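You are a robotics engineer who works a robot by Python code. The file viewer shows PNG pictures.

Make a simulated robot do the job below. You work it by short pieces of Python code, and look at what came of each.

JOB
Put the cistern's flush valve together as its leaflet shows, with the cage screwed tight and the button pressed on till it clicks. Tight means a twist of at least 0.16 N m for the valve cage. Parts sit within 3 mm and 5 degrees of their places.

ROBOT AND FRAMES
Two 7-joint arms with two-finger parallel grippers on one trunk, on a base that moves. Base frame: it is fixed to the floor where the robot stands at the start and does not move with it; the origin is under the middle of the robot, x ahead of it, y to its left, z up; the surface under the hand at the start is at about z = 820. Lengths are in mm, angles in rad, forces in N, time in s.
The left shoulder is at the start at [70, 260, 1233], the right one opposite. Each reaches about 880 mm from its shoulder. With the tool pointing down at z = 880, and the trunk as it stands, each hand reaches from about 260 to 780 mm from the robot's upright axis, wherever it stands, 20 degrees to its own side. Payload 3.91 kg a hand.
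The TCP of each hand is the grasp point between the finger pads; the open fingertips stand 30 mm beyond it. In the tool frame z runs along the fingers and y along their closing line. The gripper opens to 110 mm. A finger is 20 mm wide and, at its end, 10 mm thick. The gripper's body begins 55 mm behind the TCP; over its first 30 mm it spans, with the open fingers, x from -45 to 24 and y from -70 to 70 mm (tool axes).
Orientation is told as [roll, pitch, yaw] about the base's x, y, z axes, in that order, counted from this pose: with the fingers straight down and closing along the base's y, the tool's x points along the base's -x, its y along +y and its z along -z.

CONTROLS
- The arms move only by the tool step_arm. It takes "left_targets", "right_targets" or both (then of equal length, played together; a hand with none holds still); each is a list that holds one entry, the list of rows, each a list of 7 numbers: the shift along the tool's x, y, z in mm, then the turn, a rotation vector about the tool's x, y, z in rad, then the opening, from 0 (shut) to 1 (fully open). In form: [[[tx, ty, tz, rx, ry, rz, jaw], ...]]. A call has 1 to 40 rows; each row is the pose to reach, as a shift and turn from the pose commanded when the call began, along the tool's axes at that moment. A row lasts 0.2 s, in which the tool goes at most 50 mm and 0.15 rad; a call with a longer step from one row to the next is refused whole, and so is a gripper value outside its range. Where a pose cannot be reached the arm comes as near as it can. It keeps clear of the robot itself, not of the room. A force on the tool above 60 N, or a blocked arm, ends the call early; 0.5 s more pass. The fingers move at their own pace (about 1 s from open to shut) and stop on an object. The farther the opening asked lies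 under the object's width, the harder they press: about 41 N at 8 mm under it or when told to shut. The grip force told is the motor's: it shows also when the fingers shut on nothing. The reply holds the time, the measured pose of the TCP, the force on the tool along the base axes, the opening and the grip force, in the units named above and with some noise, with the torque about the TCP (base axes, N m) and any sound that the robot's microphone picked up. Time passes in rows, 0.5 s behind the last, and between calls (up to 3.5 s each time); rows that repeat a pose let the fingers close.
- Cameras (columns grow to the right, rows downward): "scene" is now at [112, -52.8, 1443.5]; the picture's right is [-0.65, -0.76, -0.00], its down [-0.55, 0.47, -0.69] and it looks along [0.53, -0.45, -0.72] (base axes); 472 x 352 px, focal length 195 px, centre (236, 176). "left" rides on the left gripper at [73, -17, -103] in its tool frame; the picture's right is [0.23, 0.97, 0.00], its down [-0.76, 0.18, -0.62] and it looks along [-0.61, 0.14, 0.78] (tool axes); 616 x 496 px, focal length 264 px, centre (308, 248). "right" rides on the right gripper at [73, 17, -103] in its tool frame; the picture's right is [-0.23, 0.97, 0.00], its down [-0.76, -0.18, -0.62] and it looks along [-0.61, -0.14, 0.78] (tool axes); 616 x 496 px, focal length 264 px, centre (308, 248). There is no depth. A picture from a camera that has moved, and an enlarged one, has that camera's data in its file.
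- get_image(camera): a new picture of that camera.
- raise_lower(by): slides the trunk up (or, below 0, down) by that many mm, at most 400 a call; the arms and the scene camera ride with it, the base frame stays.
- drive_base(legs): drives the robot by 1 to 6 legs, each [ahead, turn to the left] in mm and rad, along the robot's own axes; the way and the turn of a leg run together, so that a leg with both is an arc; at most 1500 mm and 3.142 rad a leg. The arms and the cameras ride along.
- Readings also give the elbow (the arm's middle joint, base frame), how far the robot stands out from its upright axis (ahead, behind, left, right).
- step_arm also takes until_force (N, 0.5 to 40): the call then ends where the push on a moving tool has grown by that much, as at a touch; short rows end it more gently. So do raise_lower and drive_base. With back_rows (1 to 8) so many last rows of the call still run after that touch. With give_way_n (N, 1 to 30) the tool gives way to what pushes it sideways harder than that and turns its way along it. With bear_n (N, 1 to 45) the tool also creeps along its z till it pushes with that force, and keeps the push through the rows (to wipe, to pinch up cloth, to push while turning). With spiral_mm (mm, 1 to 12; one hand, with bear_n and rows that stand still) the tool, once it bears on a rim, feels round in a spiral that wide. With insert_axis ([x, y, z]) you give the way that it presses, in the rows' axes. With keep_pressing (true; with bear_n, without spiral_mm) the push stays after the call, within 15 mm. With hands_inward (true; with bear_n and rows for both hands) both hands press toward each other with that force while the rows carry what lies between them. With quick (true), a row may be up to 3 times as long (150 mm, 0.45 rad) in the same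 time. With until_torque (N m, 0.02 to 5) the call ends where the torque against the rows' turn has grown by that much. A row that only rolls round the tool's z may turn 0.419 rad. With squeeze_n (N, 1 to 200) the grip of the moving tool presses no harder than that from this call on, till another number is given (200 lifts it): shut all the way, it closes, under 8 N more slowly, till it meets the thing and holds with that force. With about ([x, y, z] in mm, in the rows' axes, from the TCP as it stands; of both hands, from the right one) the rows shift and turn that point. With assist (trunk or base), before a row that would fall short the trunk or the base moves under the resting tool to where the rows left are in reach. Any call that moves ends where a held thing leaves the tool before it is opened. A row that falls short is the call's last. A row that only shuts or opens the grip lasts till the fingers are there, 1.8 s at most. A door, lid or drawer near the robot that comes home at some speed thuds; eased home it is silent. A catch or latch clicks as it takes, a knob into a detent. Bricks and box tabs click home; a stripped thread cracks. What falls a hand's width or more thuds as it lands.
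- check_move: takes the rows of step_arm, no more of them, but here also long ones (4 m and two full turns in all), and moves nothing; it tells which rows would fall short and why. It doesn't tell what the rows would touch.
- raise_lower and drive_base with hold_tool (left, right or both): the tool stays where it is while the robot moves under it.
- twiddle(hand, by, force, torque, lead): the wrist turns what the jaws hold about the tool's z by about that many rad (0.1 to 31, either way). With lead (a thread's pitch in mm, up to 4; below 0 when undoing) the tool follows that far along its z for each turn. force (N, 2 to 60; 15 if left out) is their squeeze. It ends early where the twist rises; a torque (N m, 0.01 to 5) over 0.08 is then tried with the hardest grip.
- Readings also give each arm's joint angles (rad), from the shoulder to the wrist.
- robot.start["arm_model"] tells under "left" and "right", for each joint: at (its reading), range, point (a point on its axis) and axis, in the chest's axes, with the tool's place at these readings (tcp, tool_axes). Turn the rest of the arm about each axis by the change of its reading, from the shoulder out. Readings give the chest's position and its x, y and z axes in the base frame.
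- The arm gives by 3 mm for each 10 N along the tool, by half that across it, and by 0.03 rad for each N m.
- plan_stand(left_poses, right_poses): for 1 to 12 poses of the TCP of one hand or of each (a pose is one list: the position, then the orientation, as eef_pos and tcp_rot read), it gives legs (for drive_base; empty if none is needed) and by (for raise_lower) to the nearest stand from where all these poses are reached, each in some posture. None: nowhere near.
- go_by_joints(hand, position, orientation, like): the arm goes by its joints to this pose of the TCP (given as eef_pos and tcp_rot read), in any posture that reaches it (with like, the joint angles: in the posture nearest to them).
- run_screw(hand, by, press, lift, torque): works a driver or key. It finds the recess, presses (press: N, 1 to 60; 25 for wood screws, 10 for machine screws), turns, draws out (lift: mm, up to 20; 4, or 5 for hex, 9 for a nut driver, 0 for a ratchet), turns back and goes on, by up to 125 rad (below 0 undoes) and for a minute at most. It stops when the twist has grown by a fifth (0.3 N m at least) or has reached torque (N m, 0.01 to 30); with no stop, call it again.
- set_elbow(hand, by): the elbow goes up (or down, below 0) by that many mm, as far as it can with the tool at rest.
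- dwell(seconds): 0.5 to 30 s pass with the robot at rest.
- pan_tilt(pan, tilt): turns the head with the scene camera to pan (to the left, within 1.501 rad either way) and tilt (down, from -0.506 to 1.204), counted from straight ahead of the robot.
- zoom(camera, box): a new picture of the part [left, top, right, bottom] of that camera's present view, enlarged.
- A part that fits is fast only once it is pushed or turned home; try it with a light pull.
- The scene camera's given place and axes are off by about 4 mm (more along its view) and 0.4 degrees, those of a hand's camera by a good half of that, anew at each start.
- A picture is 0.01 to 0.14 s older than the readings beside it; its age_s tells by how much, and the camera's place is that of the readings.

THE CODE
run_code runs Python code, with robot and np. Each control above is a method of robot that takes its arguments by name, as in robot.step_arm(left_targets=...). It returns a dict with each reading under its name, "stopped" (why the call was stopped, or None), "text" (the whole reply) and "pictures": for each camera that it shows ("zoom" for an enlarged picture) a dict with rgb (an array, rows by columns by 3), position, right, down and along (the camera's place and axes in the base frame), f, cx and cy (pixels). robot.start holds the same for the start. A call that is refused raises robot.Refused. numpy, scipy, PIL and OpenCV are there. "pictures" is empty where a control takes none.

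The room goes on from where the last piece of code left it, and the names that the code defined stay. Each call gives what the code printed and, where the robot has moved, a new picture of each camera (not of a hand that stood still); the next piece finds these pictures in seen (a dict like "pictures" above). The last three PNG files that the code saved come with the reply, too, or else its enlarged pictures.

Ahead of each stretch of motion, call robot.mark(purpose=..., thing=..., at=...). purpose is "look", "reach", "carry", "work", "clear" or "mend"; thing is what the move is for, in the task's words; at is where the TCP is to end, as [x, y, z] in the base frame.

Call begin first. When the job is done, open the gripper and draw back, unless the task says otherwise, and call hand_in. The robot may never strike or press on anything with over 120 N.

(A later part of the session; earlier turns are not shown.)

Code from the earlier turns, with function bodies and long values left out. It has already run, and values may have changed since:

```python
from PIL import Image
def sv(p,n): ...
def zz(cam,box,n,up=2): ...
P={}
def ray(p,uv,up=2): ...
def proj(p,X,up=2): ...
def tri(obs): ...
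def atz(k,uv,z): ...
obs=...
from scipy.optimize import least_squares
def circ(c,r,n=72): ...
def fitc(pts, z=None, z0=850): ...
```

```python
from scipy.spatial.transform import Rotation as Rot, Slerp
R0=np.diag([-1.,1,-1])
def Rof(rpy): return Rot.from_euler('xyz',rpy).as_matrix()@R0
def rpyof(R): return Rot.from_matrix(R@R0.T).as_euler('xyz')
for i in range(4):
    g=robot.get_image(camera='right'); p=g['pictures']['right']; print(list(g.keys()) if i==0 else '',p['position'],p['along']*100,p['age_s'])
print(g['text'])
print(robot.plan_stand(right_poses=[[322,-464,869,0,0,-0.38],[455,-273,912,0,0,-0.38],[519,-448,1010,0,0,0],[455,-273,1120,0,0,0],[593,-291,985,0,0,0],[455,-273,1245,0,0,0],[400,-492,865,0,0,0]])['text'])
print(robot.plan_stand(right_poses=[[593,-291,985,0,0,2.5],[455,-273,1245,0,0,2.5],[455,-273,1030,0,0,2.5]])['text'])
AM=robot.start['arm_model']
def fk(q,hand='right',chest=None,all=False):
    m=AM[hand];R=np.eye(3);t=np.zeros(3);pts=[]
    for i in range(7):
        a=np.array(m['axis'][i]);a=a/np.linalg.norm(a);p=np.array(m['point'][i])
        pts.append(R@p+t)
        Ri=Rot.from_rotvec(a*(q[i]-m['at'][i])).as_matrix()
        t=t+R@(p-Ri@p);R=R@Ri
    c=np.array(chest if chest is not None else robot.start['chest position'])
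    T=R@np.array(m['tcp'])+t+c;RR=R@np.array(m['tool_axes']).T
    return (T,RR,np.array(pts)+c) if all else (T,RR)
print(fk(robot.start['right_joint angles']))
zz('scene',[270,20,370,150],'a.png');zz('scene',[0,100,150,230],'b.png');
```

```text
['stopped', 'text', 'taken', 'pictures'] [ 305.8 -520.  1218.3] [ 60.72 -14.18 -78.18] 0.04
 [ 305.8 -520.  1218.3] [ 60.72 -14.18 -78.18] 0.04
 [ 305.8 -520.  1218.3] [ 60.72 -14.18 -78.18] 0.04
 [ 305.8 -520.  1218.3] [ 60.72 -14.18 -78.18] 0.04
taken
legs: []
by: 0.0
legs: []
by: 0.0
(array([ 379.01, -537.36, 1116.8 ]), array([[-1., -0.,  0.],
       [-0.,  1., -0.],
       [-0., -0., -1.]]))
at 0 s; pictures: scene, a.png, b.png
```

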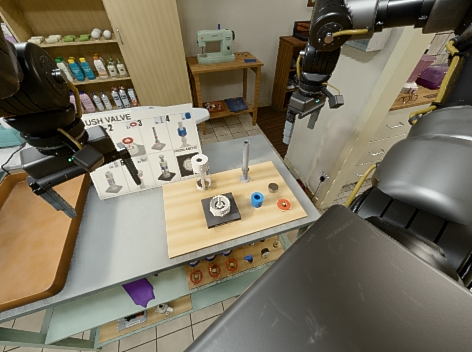

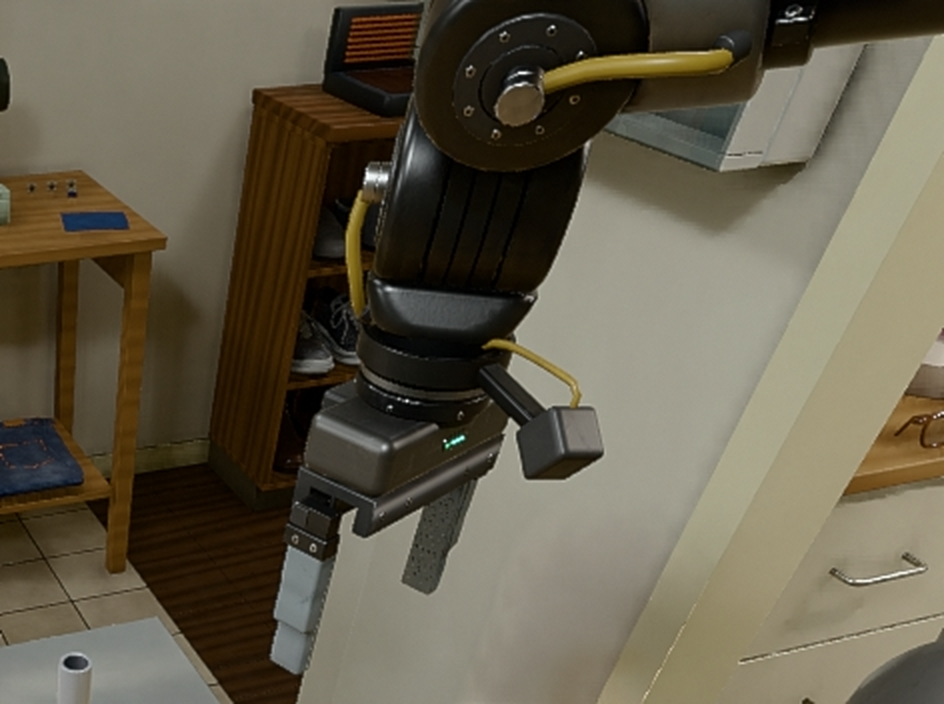

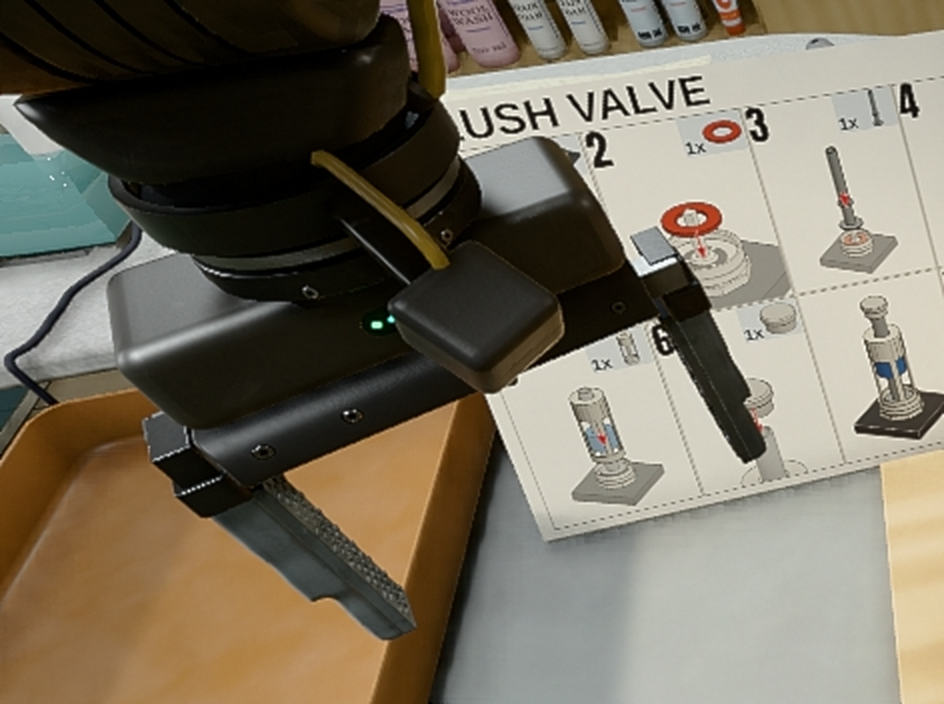

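```python
from PIL import ImageDraw
def over(p,n,curves=(),pts=(),up=2):
    im=Image.fromarray(p['rgb']); im=im.resize((im.width*up,im.height*up),Image.LANCZOS);d=ImageDraw.Draw(im)
    for c in curves:
        for u,v in proj(p,c,up): d.ellipse([u-1.5,v-1.5,u+0.5,v+0.5],fill=(0,255,0))
    for X in pts:
        u,v=proj(p,X,up)[0]; d.line([u-6,v,u+6,v],fill=(255,0,255));d.line([u,v-6,u,v+6],fill=(255,0,255))
    im.save(n)
S=robot.start
T=np.array(S['right_eef_pos']);R=Rof(S['right_tcp_rot'])
P['r_f0']=robot.zoom(camera='right',box=[200,130,450,250])['pictures']['zoom']
over(P['r_f0'],'a.png',pts=[T+R@np.array([x,y,30]) for x in(-10,10) for y in (-55,55)])
p=P['r_f0'];print(R.T@(p['position']-T),100*R.T@p['right'],100*R.T@p['down'],100*R.T@p['along'])
cmd={'right':[np.array([378.3,-536.6,1116.4]),Rof([0,0,0])],'left':[np.array(S['left_eef_pos']),Rof([0,0,0])]}
jaw={'right':1.0,'left':1.0}
def rows_to(poses,hand='right'):
    T,R=cmd[hand]
    return [[*map(float,R.T@(p-T)),*map(float,Rot.from_matrix(R.T@Rr).as_rotvec()),float(j)] for p,Rr,j in poses]
def path(wps,R=None,j=None,hand='right',step=35,rstep=0.13,ease=True,n=None,rspan=(0,1),jspan=(0,0.8)):
    T0,Rs=cmd[hand];R=Rs if R is None else R;j0=jaw[hand];j=j0 if j is None else j
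    W=np.array([T0]+[np.array(w,float) for w in wps])
    for _ in range(4 if len(W)>2 else 0):
        N=[W[0]]
        for i in range(1,len(W)-1):
            a=W[i-1]-W[i];b=W[i+1]-W[i]
            N+= [W[i]+0.25*a,W[i]+0.25*b]
        W=np.array(N+[W[-1]])
    s=np.r_[0,np.cumsum(np.linalg.norm(np.diff(W,axis=0),axis=1))];L=s[-1]
    rv=Rot.from_matrix(Rs.T@R).as_rotvec();ang=np.linalg.norm(rv)
    m=max(1,int(np.ceil(max(L/step,ang/rstep/(rspan[1]-rspan[0]))))) if n is None else n
    w=np.ones(m)
    if ease and m>=2: w=np.r_[0.5,np.ones(m-1),0.6,0.25]
    fr=np.cumsum(w)/w.sum();out=[]
    for f in fr:
        p=np.array([np.interp(f*L,s,W[:,k]) for k in range(3)]) if L>1e-6 else W[-1]
        g=np.clip((f-rspan[0])/(rspan[1]-rspan[0]),0,1);h=np.clip((f-jspan[0])/(jspan[1]-jspan[0]),0,1)
        out.append((p,Rs@Rot.from_rotvec(rv*g).as_matrix(),j0+(j-j0)*h))
    return out
def chk(poses,hand='right'):
    print(robot.check_move(**{hand+'_targets':[rows_to(poses,hand)]})['text'])
last=None
def show(r,hand='right'):
    print('t',r['t'],'stopped',r['stopped'],'| pos',r[hand+'_eef_pos'],'rot',r[hand+'_tcp_rot'],'F',r[hand+'_wrist_force'],'Tq',r[hand+'_wrist_torque'],'open',r[hand+'_opening'],'grip',r[hand+'_grasp_force'],'q',r[hand+'_joint angles'],'chest',r['chest position'])
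    for k in r:
        if k not in robot.start: print('  ',k,':',r[k])
def go(poses,hand='right',**kw):
    global last
    r=robot.step_arm(**{hand+'_targets':[rows_to(poses,hand)]},**kw);last=r
    cmd[hand]=[np.array(poses[-1][0],float),poses[-1][1]];jaw[hand]=poses[-1][2]
    show(r,hand);return r
pp=path([[322,-464.5,960],[322,-464.5,915]],R=Rof([0,0,-0.38]),j=68/110);print(len(pp));chk(pp)
```

```text
[  72.62   16.53 -101.83] [-22.72  97.38  -0.08] [-76.06 -17.79 -62.44] [-60.81 -14.12  78.12]
9
every row is in reach
at 0 s; pictures: scene, a.png
```

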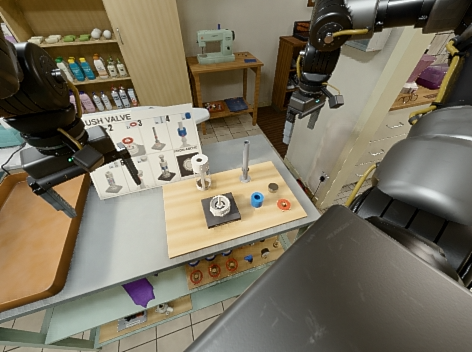

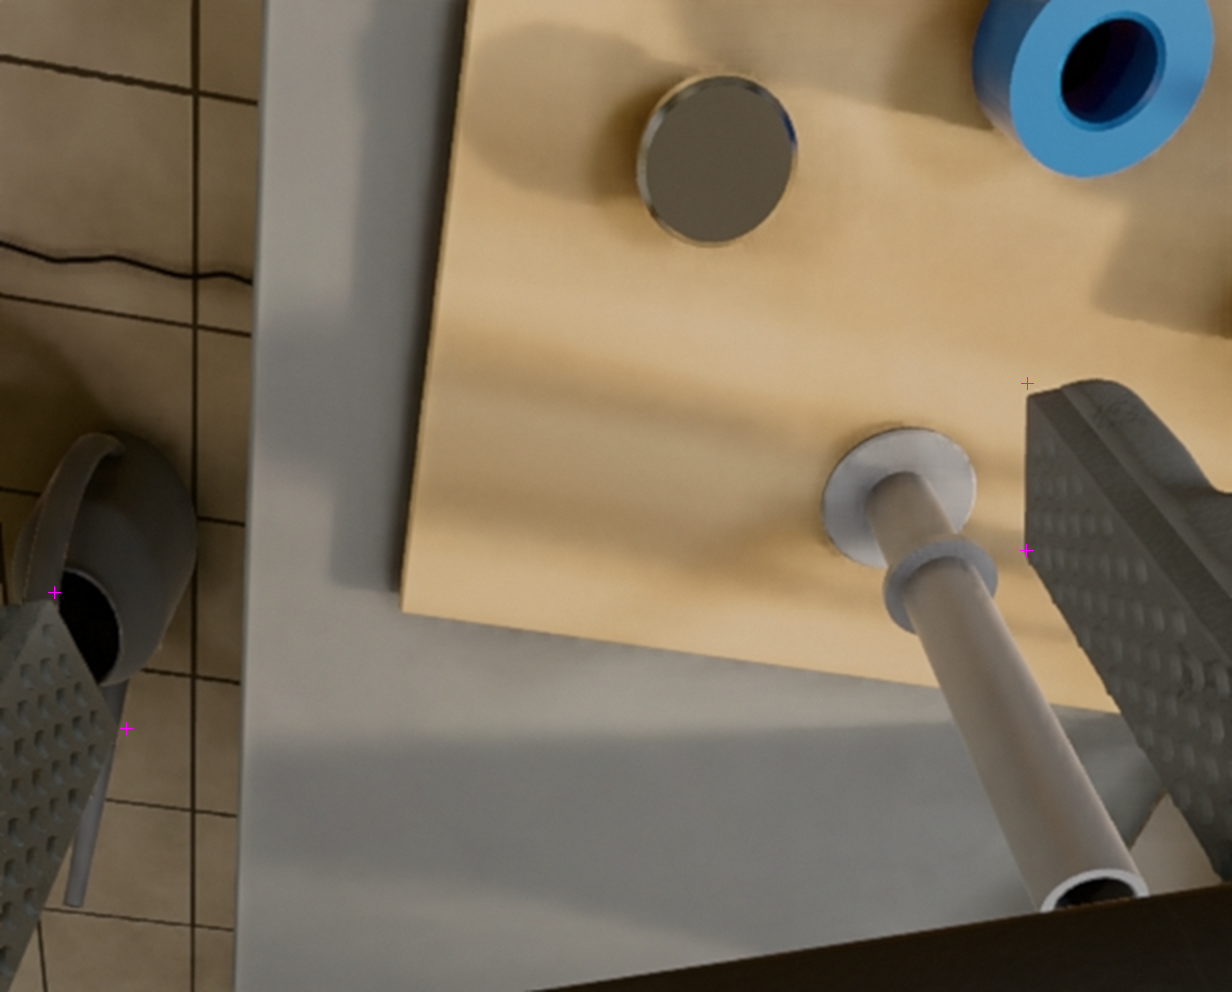

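```python
robot.mark(purpose='reach',thing='seal',at=[322,-464.5,869])
r=go(pp);print(r['text'])
views=[(robot.start['pictures']['right'],S['right_eef_pos'],S['right_tcp_rot'])]
def zat(cam,X,half,name=None,key=None):
    g=robot.get_image(camera=cam)['pictures'][cam];u,v=proj(g,np.array(X,float),1)[0];H,W=g['rgb'].shape[:2]
    hw=half*W/H;u=np.clip(u,hw,W-hw);v=np.clip(v,half,H-half)
    p=robot.zoom(camera=cam,box=[float(u-hw),float(v-half),float(u+hw),float(v+half)])['pictures']['zoom']
    p['cam']=cam
    if cam!='scene': p['T']=np.array(last[cam+'_eef_pos']);p['R']=Rof(last[cam+'_tcp_rot'])
    if key:P[key]=p
    if name: over(p,name)
    return p
p=zat('right',[322,-464.5,843],60,'a.png','r1_seal')
print(p['R'].T@(p['position']-p['T']),100*p['R'].T@p['right'],100*p['R'].T@p['down'],100*p['R'].T@p['along'])
zat('right',[399,-445,855],110,'b.png','r1_small');
```

```text
t 2.3 stopped None | pos [321.1, -465.9, 912.5] rot [0.0, 0.002, -0.38] F [-0.3, -0.5, 0.0] Tq [-0.01, 0.05, 0.0] open 67.9 grip 0.0 q [-0.766, 1.988, 0.19, 2.276, -0.904, -0.138, 2.812] chest [1.5, 0.3, 1233.2]
   right joints allow a turn about the tool's z of : [0.175, -5.76]
t: 2.3
left_eef_pos: [456.3, -15.9, 1161.5]
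left_tcp_rot: [0.001, 0.001, 0.001]
left_wrist_force: [-1.0, 1.1, 0.2]
left_wrist_torque: [0.0, -0.01, -0.01]
left_opening: 110.0
left_grasp_force: 0.1
left_joint angles: [2.456, -0.108, -2.169, 1.724, -0.724, 0.77, -2.812]
left_elbow: [321.6, 191.6, 1513.5]
right_eef_pos: [321.1, -465.9, 912.5]
right_tcp_rot: [0.0, 0.002, -0.38]
right_wrist_force: [-0.3, -0.5, 0.0]
right_wrist_torque: [-0.01, 0.05, 0.0]
right_opening: 67.9
right_grasp_force: 0.0
right_joint angles: [-0.766, 1.988, 0.19, 2.276, -0.904, -0.138, 2.812]
right_elbow: [203.3, -602.9, 1326.6]
right joints allow a turn about the tool's z of: [0.175, -5.76]
trunk travel left (down, up): [-743.0, 197.0]
robot x, y, heading: [-3.7, -4.5, -0.003]
stands out: [509.0, 284.0, 323.0, 687.0]
chest position: [1.5, 0.3, 1233.2]
chest axes: [[1.0, 0.0, -0.0002], [0.0, 1.0, 0.0002], [0.0002, -0.0002, 1.0]]
head pan, tilt: [-0.703, 0.81]
[  73.21   15.64 -101.35] [-22.9   97.35  -0.06] [-76.22 -17.97 -62.2 ] [-60.55 -14.2   78.3 ]
at 2 s; pictures: scene, right, a.png, b.png
```

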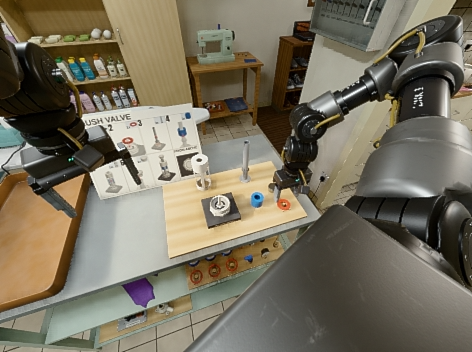

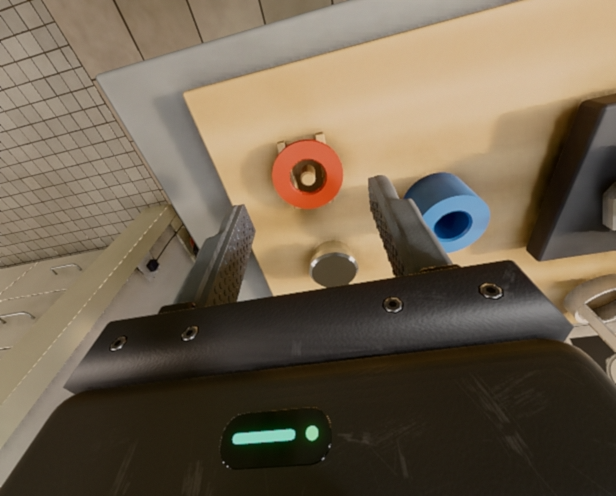

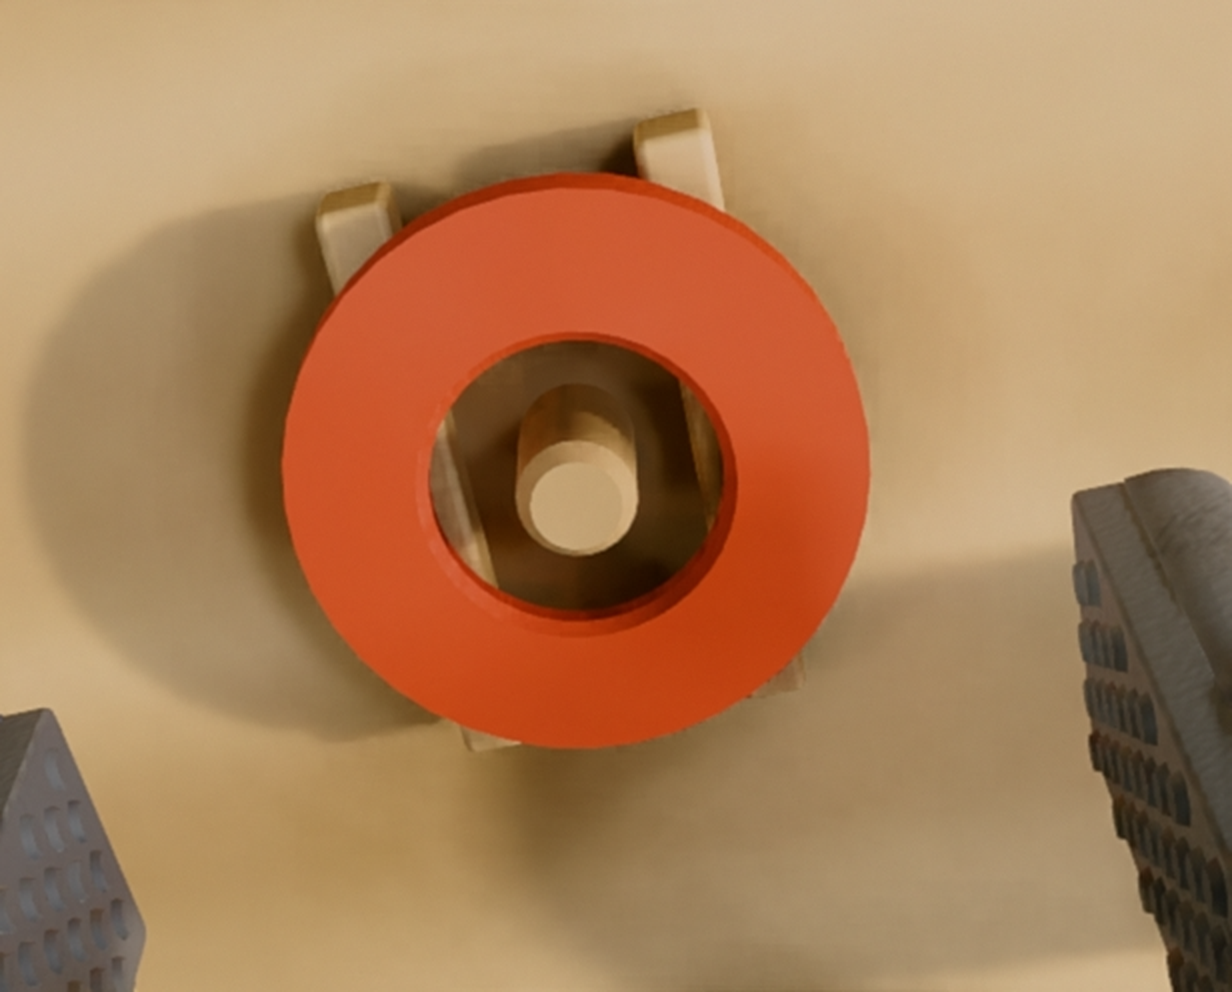

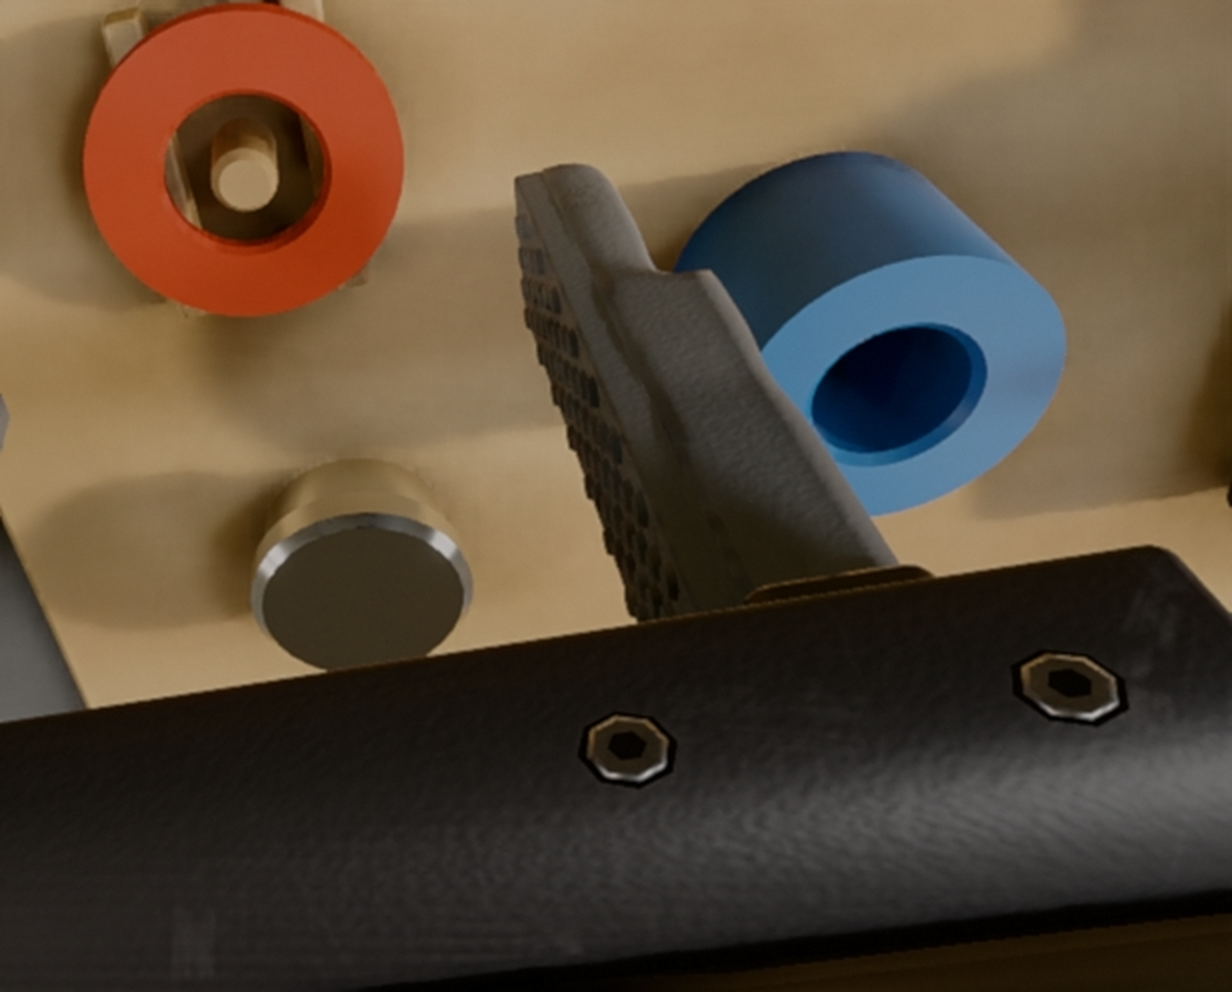

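```python
so={'r1_seal':[(283,465),(870,465),(580,187),(585,748),(370,262),(790,270),(365,665),(790,668)],'r_small':[(275,300),(576,250),(440,83),(405,463),(320,148),(535,380)]}
print('seal',fitc(so,z0=843))
print('seal +scene',fitc({'r1_seal':so['r1_seal'],'s_small':[(584,455),(795,465),(680,373),(700,545)]},z0=843))
print('peg',tri([('r1_seal',(579,507)),('r_small',(430,282))]))
print('float',tri([('r1_small',(893,392)),('r_small',(876,708))]))
print('button',tri([('r1_small',(362,604)),('r_small',(329,837))]))
print(fk(last['right_joint angles'],chest=last['chest position'])[0])
for z in (840,842,844): print(z,fitc({'r1_seal':so['r1_seal']},z=z),atz('r1_seal',(580,173),z-3),atz('r1_seal',(580,187),z))
p=zat('scene',[322,-464.5,870],29,None,'s1')
T=np.array(last['right_eef_pos']);R=Rof(last['right_tcp_rot'])
over(p,'a.png',pts=[T+R@np.array([x,y,30]) for x in(-10,10) for y in (-34,34)],curves=[circ([322,-464.6,842.6],24.6)])
over(P['r1_seal'],'b.png',pts=[T+R@np.array([x,y,30]) for x in(-10,10) for y in (-34,34)],curves=[circ([322,-464.6,842.6],24.6)])
```

```text
seal (array([ 321.02, -466.67,   24.52,  841.46]), 1.3888659378481238)
seal +scene (array([ 322.2 , -468.32,   25.2 ,  837.18]), 0.5231557932666279)
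peg (array([ 320.86, -465.37,  847.52]), [1.8, 1.8])
float (array([ 397.09, -399.49,  864.67]), [2.1, 2.1])
button (array([ 398.64, -493.55,  853.25]), [1.6, 1.6])
[ 322.23 -465.2   913.36]
840 (array([ 320.85, -467.63,   24.76]), 0.1875332452336992) [ 300.65 -453.2   837.  ] [ 300.8 -453.3  840. ]
842 (array([ 320.14, -467.13,   24.48]), 0.18537357510283295) [ 300.18 -452.87  839.  ] [ 300.32 -452.97  842.  ]
844 (array([ 319.43, -466.64,   24.19]), 0.18321404144549994) [ 299.71 -452.54  841.  ] [ 299.84 -452.63  844.  ]
at 2 s; pictures: a.png, b.png
```

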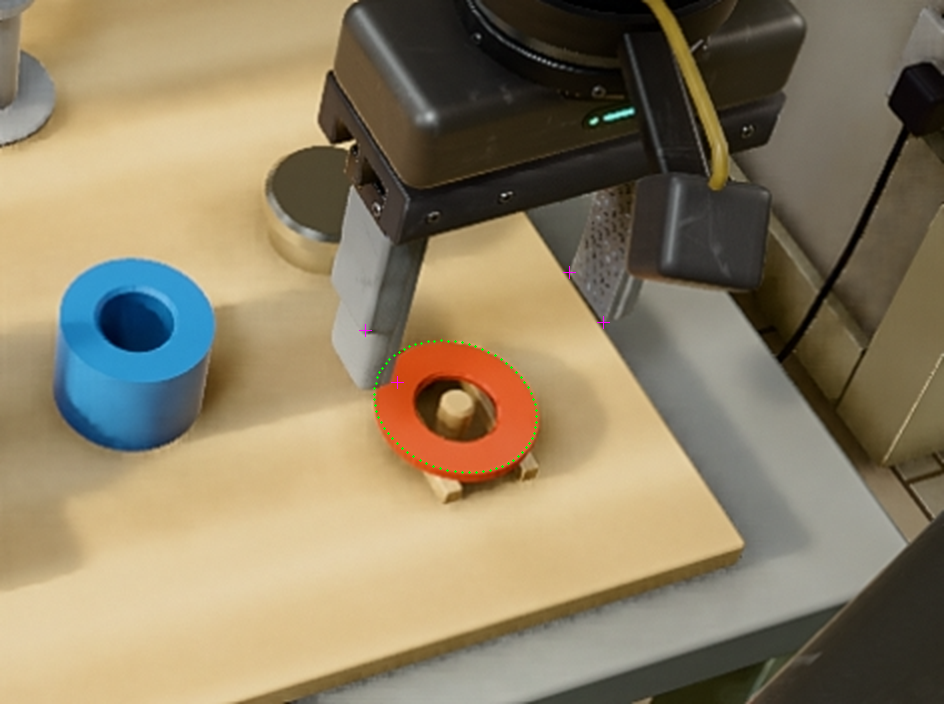

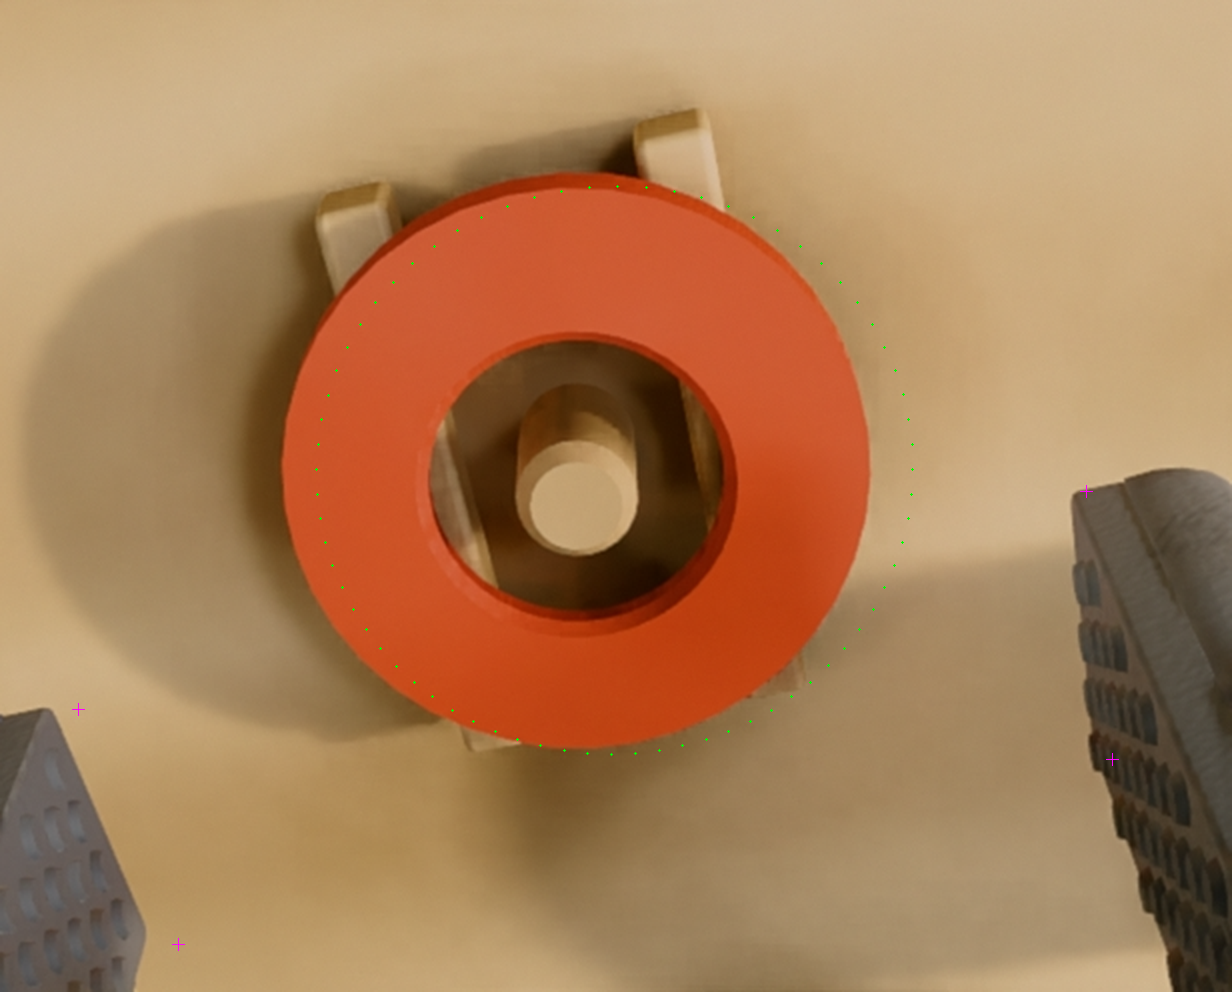

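```python
def orth(M):
    U,_,Vt=np.linalg.svd(M);return U@Vt
def camR(p): return orth(np.stack([p['right'],p['down'],p['along']],1))
NOM={'right':(np.array([73,17,-103.]),orth(np.array([[-.228,.9737,0],[-.7615,-.1785,-.623],[-.607,-.1418,.782]]).T)),
     'left':(np.array([73,-17,-103.]),orth(np.array([[.228,.9737,0],[-.7615,.1785,-.623],[-.607,.1418,.782]]).T)),
     'scene':(np.array(P['s_base']['position']),camR(P['s_base']))}
V={'r0':('right',np.array(S['right_eef_pos']),Rof(S['right_tcp_rot'])),'l0':('left',np.array([456.2,-15.75,1161.6]),Rof(S['left_tcp_rot'])),'s':('scene',np.zeros(3),np.eye(3)),
   'r1':('right',np.array(last['right_eef_pos']),Rof(last['right_tcp_rot']))}
for k in P: P[k]['v']={'r_':'r0','l_':'l0','s_':'s','r1':'r1','s1':'s'}[k[:2]]
PT={k:v for k,v in obs.items() if k in('post','peg')}
PT['peg'].append(('r1_seal',(579,507)))
PT['button']=obs['button']+[('r1_small',(362,604))]
CI={'seal':{**so,'s_small':[(584,455),(795,465),(680,373),(700,545)]},
'float':{'r_small':[(737,745),(1018,665),(915,552),(840,857),(790,612),(965,790)],'s_small':[(176,342),(377,350),(270,266),(280,424)],'r1_small':[(1066,345),(950,255),(880,514),(800,312),(1000,460)]},
'floatfoot':{'r_small':[(683,705),(830,528),(730,590)],'s_small':[(169,440),(265,514),(340,485),(200,490)],'r1_small':[(845,152),(760,177),(700,232)]},
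'rim':{'r_base':[(470,725),(600,841),(951,520),(825,393),(600,490),(800,755)],'l_base':[(210,275),(350,108),(590,686),(742,520),(590,230),(380,585)],'s_base':[(272,325),(533,310),(410,423),(430,212)]},
'floor':{'r_base':[(880,515),(845,435),(845,635),(700,760),(590,800),(530,785)],'l_base':[(288,290),(325,185),(400,153),(400,535),(500,618),(600,648)]},
'hole':{'r_base':[(533,665),(600,733),(797,545),(730,487),(700,695),(630,523)],'l_base':[(378,340),(460,251),(661,480),(580,566),(590,335),(440,485)],'s_base':[(332,340),(477,335),(405,397),(430,281)]},
'cagetop':{'l_cage':[(118,540),(235,449),(490,833),(610,740),(480,545),(270,755)],'s_tall':[(100,300),(281,290),(195,235),(185,353)]},
'cagefoot':{'l_cage':[(1112,360),(865,140),(1010,195),(1090,280)],'s_tall':[(165,600),(235,635),(319,575),(290,620)]},
'tubefoot':{'r_tube':[(244,240),(400,97),(513,195),(340,340),(290,140)],'s_tall':[(629,500),(754,503),(690,545)]},
'tubetop':{'s_tall':[(678,101),(746,103),(712,82),(712,121)],'r_tube':[(627,940),(660,893),(735,868),(790,878),(816,910)]}}
C0={'seal':[322,-465,842,24.6],'float':[397,-399,867,23.4],'floatfoot':[397,-399,830,23.4],'rim':[455,-274,884,33.4],'floor':[455,-274,876,29.4],'hole':[455,-274,876,18.7],'cagetop':[594,-292,983,29],'cagefoot':[594,-292,832,29],'tubefoot':[519,-448,833,24.4],'tubetop':[519,-448,1022,10.7]}
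# finger corners: (pic, uv, view of the tool, sx, y)
FG=[('r_f0',(1028,397),'r0',1,55),('r_f0',(1027,557),'r0',-1,55),('r_f0',(54,600),'r0',1,-55),('r_f0',(120,727),'r0',-1,-55),
    ('r1_seal',(1071,494),'r1',1,34),('r1_seal',(50,708),'r1',1,-34),('r1_seal',(147,935),'r1',-1,-34),('s1',(570,273),'r1',-1,-34),('s1',(604,322),'r1',1,-34)]
SAME=[('float','floatfoot'),('rim','floor'),('rim','hole'),('rim','post'),('cagetop','cagefoot'),('tubefoot','tubetop')]
SAMEZ=[('floatfoot','cagefoot'),('floor','hole')]
def BA(verbose=True):
    idx={};x0=[]
    def add(k,v): idx[k]=slice(len(x0),len(x0)+len(v));x0.extend(v)
    for c in NOM: add('m'+c,[0]*6)
    for v in V: add('v'+v,[0]*6)
    for k in PT: add(k,list(tri(PT[k])[0]))
    for k in CI: add(k,C0[k])
    add('fw',[10,30,0])
    def poses(x):
        tool={};cam={}
        for v,(c,T,R) in V.items():
            d=x[idx['v'+v]];m=x[idx['m'+c]]
            Tt=T+d[:3];Rt=Rot.from_rotvec(d[3:]/1000).as_matrix()@R;tool[v]=(Tt,Rt)
            cam[v]=(Tt+Rt@(NOM[c][0]+m[:3]),Rt@NOM[c][1]@Rot.from_rotvec(m[3:]/1000).as_matrix())
        return tool,cam
    def res(x,rep=False):
        tool,cam=poses(x);r={}
        def pr(k,X,uv):
            p=P[k];o,Rc=cam[p['v']];Y=Rc.T@(X-o)
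            return Y[:2]-Y[2]*(np.array(uv)/2-[p['cx'],p['cy']])/p['f']
        for c in NOM: r['m'+c]=x[idx['m'+c]]/(np.array([4,4,4,6,6,6]) if c=='scene' else np.array([1.7,1.7,1.7,3,3,3]))
        for v in V: r['v'+v]=x[idx['v'+v]]/np.array([.5,.5,.5,1,1,1])*(10 if V[v][0]=='scene' else 1)
        for k,L in PT.items(): r[k]=np.concatenate([pr(a,x[idx[k]],uv) for a,uv in L])/0.4
        for k,D in CI.items():
            q=x[idx[k]];e=[]
            for a,L in D.items():
                p=P[a];o,Rc=cam[p['v']];L=np.array(L,float)/2
                d=np.c_[(L-[p['cx'],p['cy']])/p['f'],np.ones(len(L))]@Rc.T
                W=o+d*((q[2]-o[2])/d[:,2])[:,None];e.append((np.linalg.norm(W[:,:2]-q[:2],axis=1)-q[3])*min(1,np.sqrt(12/len(L))))
            r[k]=np.concatenate(e)/0.3
        fw=x[idx['fw']];r['fw']=(fw-[10,30,0])/[.5,.5,.5]
        r['fg']=np.concatenate([pr(k,tool[v][0]+tool[v][1]@np.array([sx*fw[0],y+np.sign(y)*fw[2],fw[1]]),uv) for k,uv,v,sx,y in FG])/0.5
        r['same']=np.concatenate([x[idx[a]][:2]-x[idx[b]][:2] for a,b in SAME]+[x[idx[a]][2:3]-x[idx[b]][2:3] for a,b in SAMEZ])/0.2
        return r if rep else np.concatenate(list(r.values()))
    s=least_squares(res,np.array(x0,float),loss='soft_l1',f_scale=1.5);x=s.x;r=res(x,True)
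    sd=np.sqrt(np.diag(np.linalg.pinv(s.jac.T@s.jac)))
    if verbose:
        for k in idx: print(k,x[idx[k]],'sd',sd[idx[k]][:3],'rms',round(float(np.sqrt(np.mean(r[k]**2))),2))
        print('fg',r['fg'])
    tool,cam=poses(x)
    for k,p in P.items():
        if p.get('v') in cam:
            o,Rc=cam[p['v']];p.update(position=o,right=Rc[:,0],down=Rc[:,1],along=Rc[:,2])
    global MOUNT,EST,TOOL
    MOUNT={c:(NOM[c][0]+x[idx['m'+c]][:3],NOM[c][1]@Rot.from_rotvec(x[idx['m'+c]][3:]/1000).as_matrix()) for c in NOM}
    EST={k:x[idx[k]] for k in idx};TOOL=tool
BA()
```

```text
mright [ 1.32  0.19 -0.69 -2.16  2.11 -4.22] sd [0.69 0.4  1.09] rms 0.79
mleft [-0.94  0.95  3.81  1.58  0.79 -0.24] sd [1.21 1.36 1.54] rms 1.0
mscene [ 1.74 -0.92 -4.    1.69  3.7   0.84] sd [1.66 1.76 1.86] rms 0.54
vr0 [ 0.11 -0.6  -0.13 -0.55 -0.18  0.86] sd [0.43 0.56 0.46] rms 0.67
vl0 [ 0.08  0.08 -0.19 -0.01  0.15  0.06] sd [0.49 0.5  0.52] rms 0.19
vs [ 0. -0. -0.  0.  0. -0.] sd [0.05 0.05 0.05] rms 0.01
vr1 [-0.22  0.49  0.42  0.48 -0.22 -0.56] sd [0.44 0.51 0.54] rms 0.64
post [ 453.67 -271.68  923.24] sd [0.95 0.78 1.42] rms 0.25
peg [ 320.71 -464.74  846.82] sd [0.74 0.67 1.58] rms 0.55
button [ 398.64 -492.53  854.91] sd [0.91 0.7  1.61] rms 0.76
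seal [ 320.52 -465.27  843.71   24.66] sd [0.71 0.62 1.48] rms 0.76
float [ 395.34 -398.98  869.08   23.36] sd [0.78 0.6  1.42] rms 0.61
floatfoot [ 395.4  -398.86  833.24   23.  ] sd [0.79 0.62 1.58] rms 0.81
rim [ 453.75 -271.66  883.29   33.44] sd [0.95 0.77 1.47] rms 1.46
floor [ 453.77 -271.55  874.23   29.69] sd [0.96 0.79 1.53] rms 1.7
hole [ 453.73 -271.65  873.93   18.68] sd [0.95 0.77 1.5 ] rms 1.4
cagetop [ 597.94 -296.17  973.78   29.12] sd [1.34 0.97 1.37] rms 0.49
cagefoot [ 598.04 -296.1   833.24   29.25] sd [1.35 0.96 1.59] rms 1.11
tubefoot [ 515.8  -448.35  836.88   24.27] sd [1.01 0.68 1.64] rms 0.66
tubetop [ 515.79 -448.29 1023.46   10.77] sd [1.01 0.67 1.24] rms 0.81
fw [ 9.75 29.82  1.07] sd [0.19 0.51 0.42] rms 1.29
fg [-0.38 -0.38 -0.48 -0.58 -0.65 -0.06 -0.02  0.58  0.23 -0.04  0.21 -0.01
  0.19 -0.23 -0.71 -0.29 -0.76 -0.21]
at 2 s; pictures: none, as the robot has not moved
```

```python
nv=[1]
def newview(hand='right',r=None):
    r=r or last;nv[0]+=1;v=hand[0]+str(nv[0]);V[v]=(hand,np.array(r[hand+'_eef_pos']),Rof(r[hand+'_tcp_rot']));CUR[hand]=v;return v
CUR={'right':'r1','left':'l0','scene':'s'}
def fixp(p,cam):
    v=CUR[cam];_,T,R=V[v]
    if v in TOOL: T,R=TOOL[v]
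    Rc=R@MOUNT[cam][1];p['told']=np.array(p['position']);p.update(position=T+R@MOUNT[cam][0],right=Rc[:,0],down=Rc[:,1],along=Rc[:,2],v=v,T=T,R=R);return p
def Z(cam,X,half,key=None):
    p=fixp(zat(cam,X,half),cam)
    if key:P[key]=p
    return p
def tips(hand='right'):
    T=np.array(last[hand+'_eef_pos']);R=Rof(last[hand+'_tcp_rot']);w=last[hand+'_opening']/2+1
    return [T+R@np.array([x,y,29.8]) for x in(-9.75,9.75) for y in (-w,w)]
def cc(k): return circ(EST[k][:3],EST[k][3])
r=go(path([[320.9,-464.8,871.3]],j=60/110,step=18));newview()
over(Z('right',[320.5,-465,843],70,'r2_seal'),'a.png',[cc('seal')],tips())
over(Z('scene',[320.5,-465,843],29,'s2'),'b.png',[cc('seal')],tips())
```

```text
t 3.7 stopped None | pos [320.3, -465.8, 871.2] rot [0.0, 0.002, -0.381] F [0.1, -0.7, 0.9] Tq [0.01, -0.02, 0.02] open 60.1 grip 0.1 q [-0.963, 2.005, 0.236, 2.211, -0.791, -0.213, 2.77] chest [1.6, 0.2, 1233.2]
   right joints allow a turn about the tool's z of : [0.175, -5.76]
at 4 s; pictures: scene, right, a.png, b.png
```

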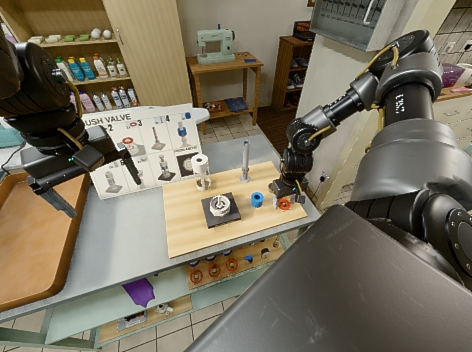

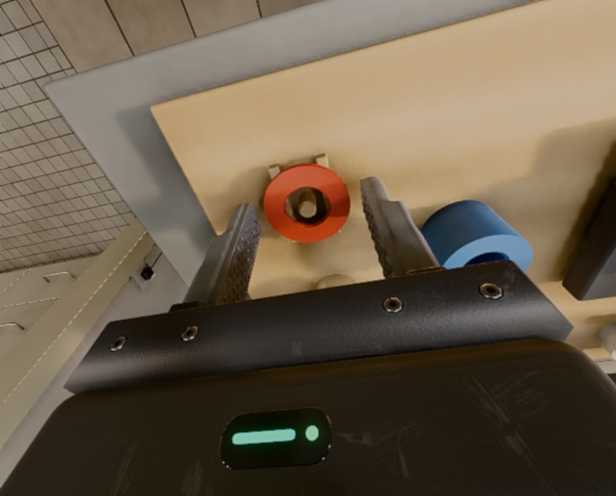

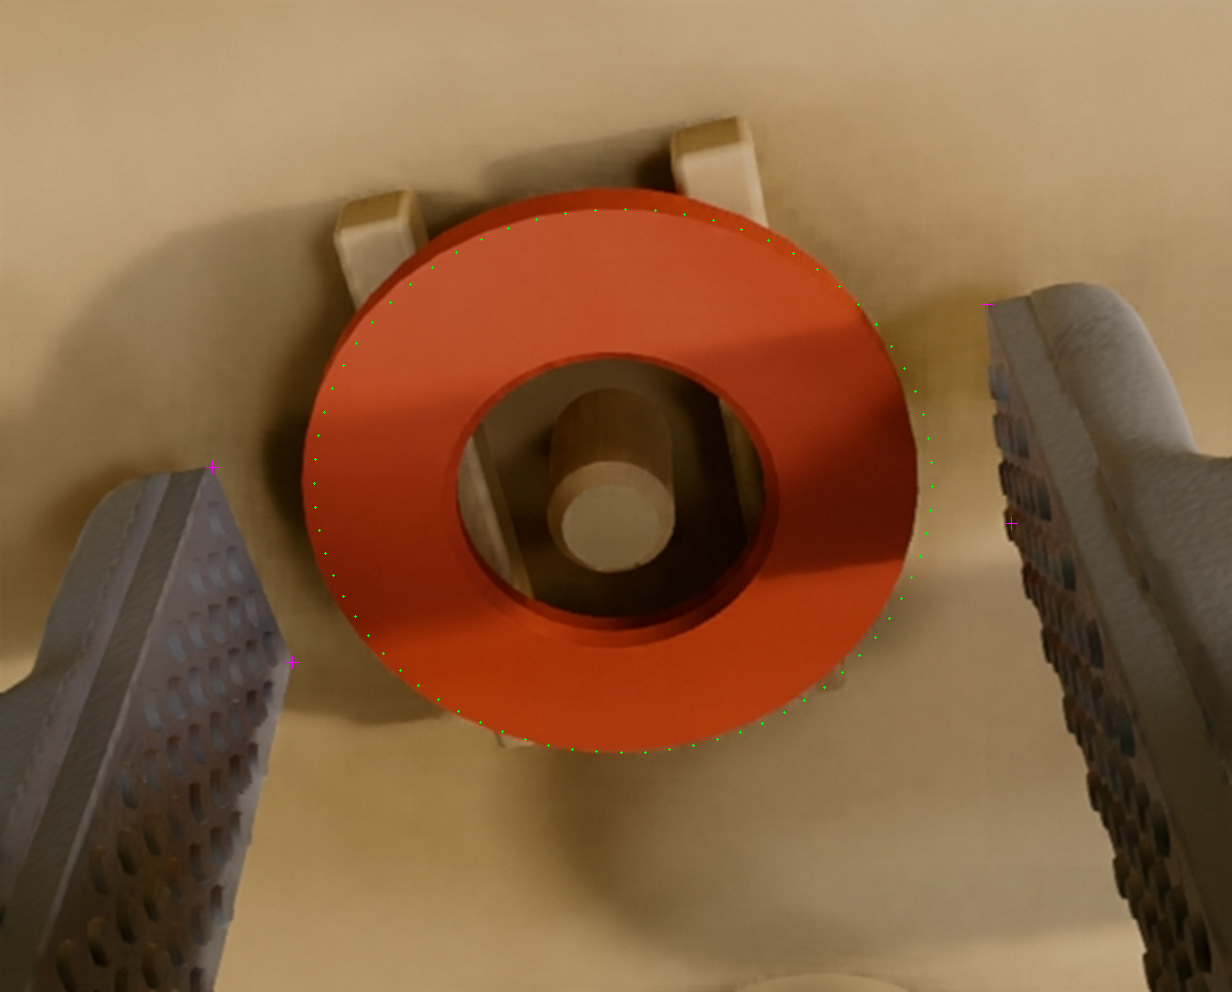

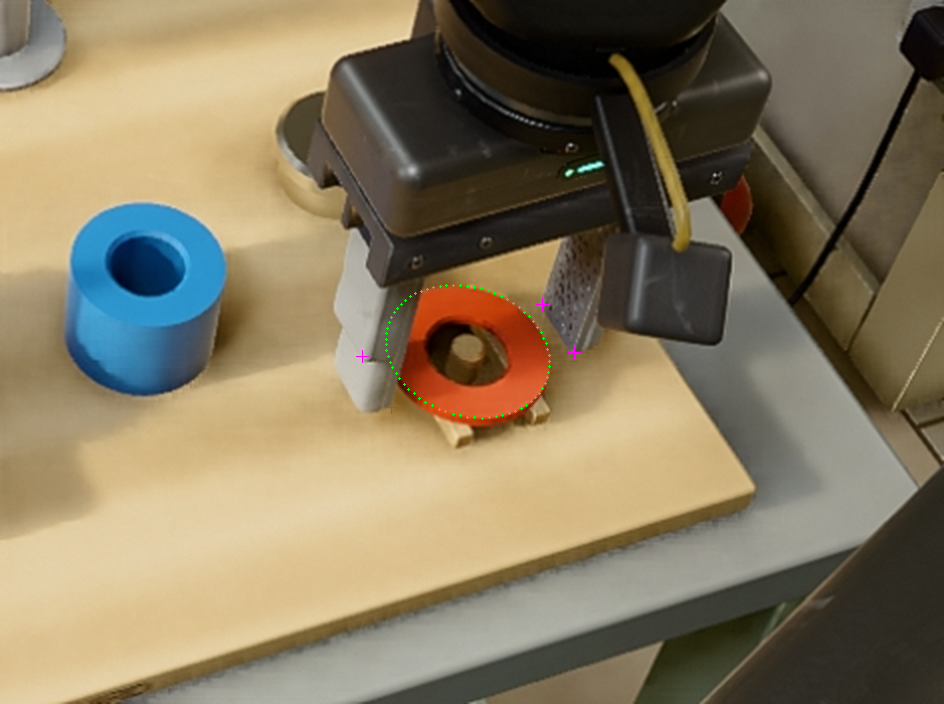

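```python
CI['seal']['r2_seal']=[(302,480),(917,480),(615,209),(620,752),(400,291),(820,274),(400,680),(820,680)]
CI['floatfoot'].pop('none',None)
PT['peg'].append(('r2_seal',(612,527)))
FG+=[('r2_seal',(987,305),'r2',1,30),('r2_seal',(211,467),'r2',1,-30),('r2_seal',(292,661),'r2',-1,-30),('s2',(543,306),'r2',-1,-30),('s2',(576,354),'r2',1,-30)]
BA();print(TOOL['r2'][0])
```

```text
mright [ 1.18  0.29 -0.66 -2.03  1.78 -4.68] sd [0.63 0.38 1.03] rms 0.81
mleft [-0.98  0.98  3.95  1.64  1.03 -0.43] sd [1.2  1.29 1.51] rms 1.04
mscene [ 1.31 -1.18 -4.    1.75  3.07  0.36] sd [1.61 1.68 1.81] rms 0.51
vr0 [ 0.12 -1.04 -0.13 -0.56 -0.21  0.99] sd [0.42 0.6  0.46] rms 0.99
vl0 [ 0.08  0.08 -0.19 -0.    0.16  0.09] sd [0.49 0.49 0.52] rms 0.2
vs [ 0. -0. -0.  0.  0. -0.] sd [0.05 0.05 0.05] rms 0.01
vr1 [-0.35  0.14  0.21  0.36 -0.12 -0.55] sd [0.36 0.39 0.41] rms 0.44
vr2 [ 0.1   0.49  0.17  0.13 -0.04 -0.11] sd [0.38 0.42 0.45] rms 0.44
post [ 453.85 -271.86  922.72] sd [0.88 0.68 1.27] rms 0.24
peg [ 320.73 -465.33  846.2 ] sd [0.66 0.61 1.39] rms 0.68
button [ 398.87 -492.99  854.35] sd [0.85 0.66 1.43] rms 0.83
seal [ 320.59 -465.75  843.1    24.7 ] sd [0.62 0.55 1.26] rms 0.8
float [ 395.49 -399.31  868.56   23.38] sd [0.71 0.53 1.23] rms 0.59
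floatfoot [ 395.56 -399.2   832.73   23.05] sd [0.72 0.55 1.39] rms 0.82
rim [ 453.92 -271.85  882.72   33.47] sd [0.88 0.67 1.29] rms 1.47
floor [ 453.94 -271.74  873.65   29.72] sd [0.89 0.69 1.34] rms 1.7
hole [ 453.91 -271.84  873.35   18.7 ] sd [0.88 0.67 1.32] rms 1.4
cagetop [ 598.21 -296.25  973.39   29.14] sd [1.27 0.91 1.24] rms 0.49
cagefoot [ 598.31 -296.18  832.73   29.27] sd [1.28 0.9  1.41] rms 1.1
tubefoot [ 516.16 -448.69  836.24   24.3 ] sd [0.93 0.65 1.43] rms 0.71
tubetop [ 516.14 -448.6  1023.09   10.77] sd [0.93 0.66 1.12] rms 0.82
fw [ 9.72 29.81  1.09] sd [0.16 0.51 0.36] rms 1.32
fg [-0.4  -0.47 -0.51 -0.73 -0.87 -0.19 -0.29  0.38  0.16 -0.13 -0.   -0.12
 -0.05 -0.41 -0.21 -0.16 -0.34 -0.16  0.04 -0.14  0.01 -0.06 -0.21  0.
 -1.17 -0.84 -1.94 -0.46]
[ 320.4  -465.31  871.37]
at 4 s; pictures: none, as the robot has not moved
```

```python
Rs=cmd['right'][1];g=np.array([321.0,-465.1,869.2])
r=go([(g,Rs,56/110),(g,Rs,56/110),(g,Rs,0)],squeeze_n=10);newview()
over(Z('right',[320.5,-465,843],70,'r3_seal'),'a.png',[cc('seal')],tips())
print('collar',fitc({'r_tube':[(355,385),(551,360),(470,292),(400,315),(390,448)],'s_tall':[(654,398),(740,402),(697,420)]},z0=900))
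```

```text
t 5.6 stopped None | pos [319.3, -465.0, 869.3] rot [0.002, 0.002, -0.381] F [0.1, -0.3, -0.4] Tq [0.02, 0.01, 0.0] open 48.4 grip 10.7 q [-0.969, 2.004, 0.236, 2.208, -0.787, -0.215, 2.765] chest [1.5, 0.2, 1233.2]
   left_mean force : [-0.15, 0.06, -0.1]
   right_mean force : [0.01, 0.02, 0.01]
   right joints allow a turn about the tool's z of : [0.175, -5.76]
collar (array([ 515.63, -448.8 ,   15.78,  893.31]), 0.5355485785191132)
at 6 s; pictures: scene, right, a.png
```

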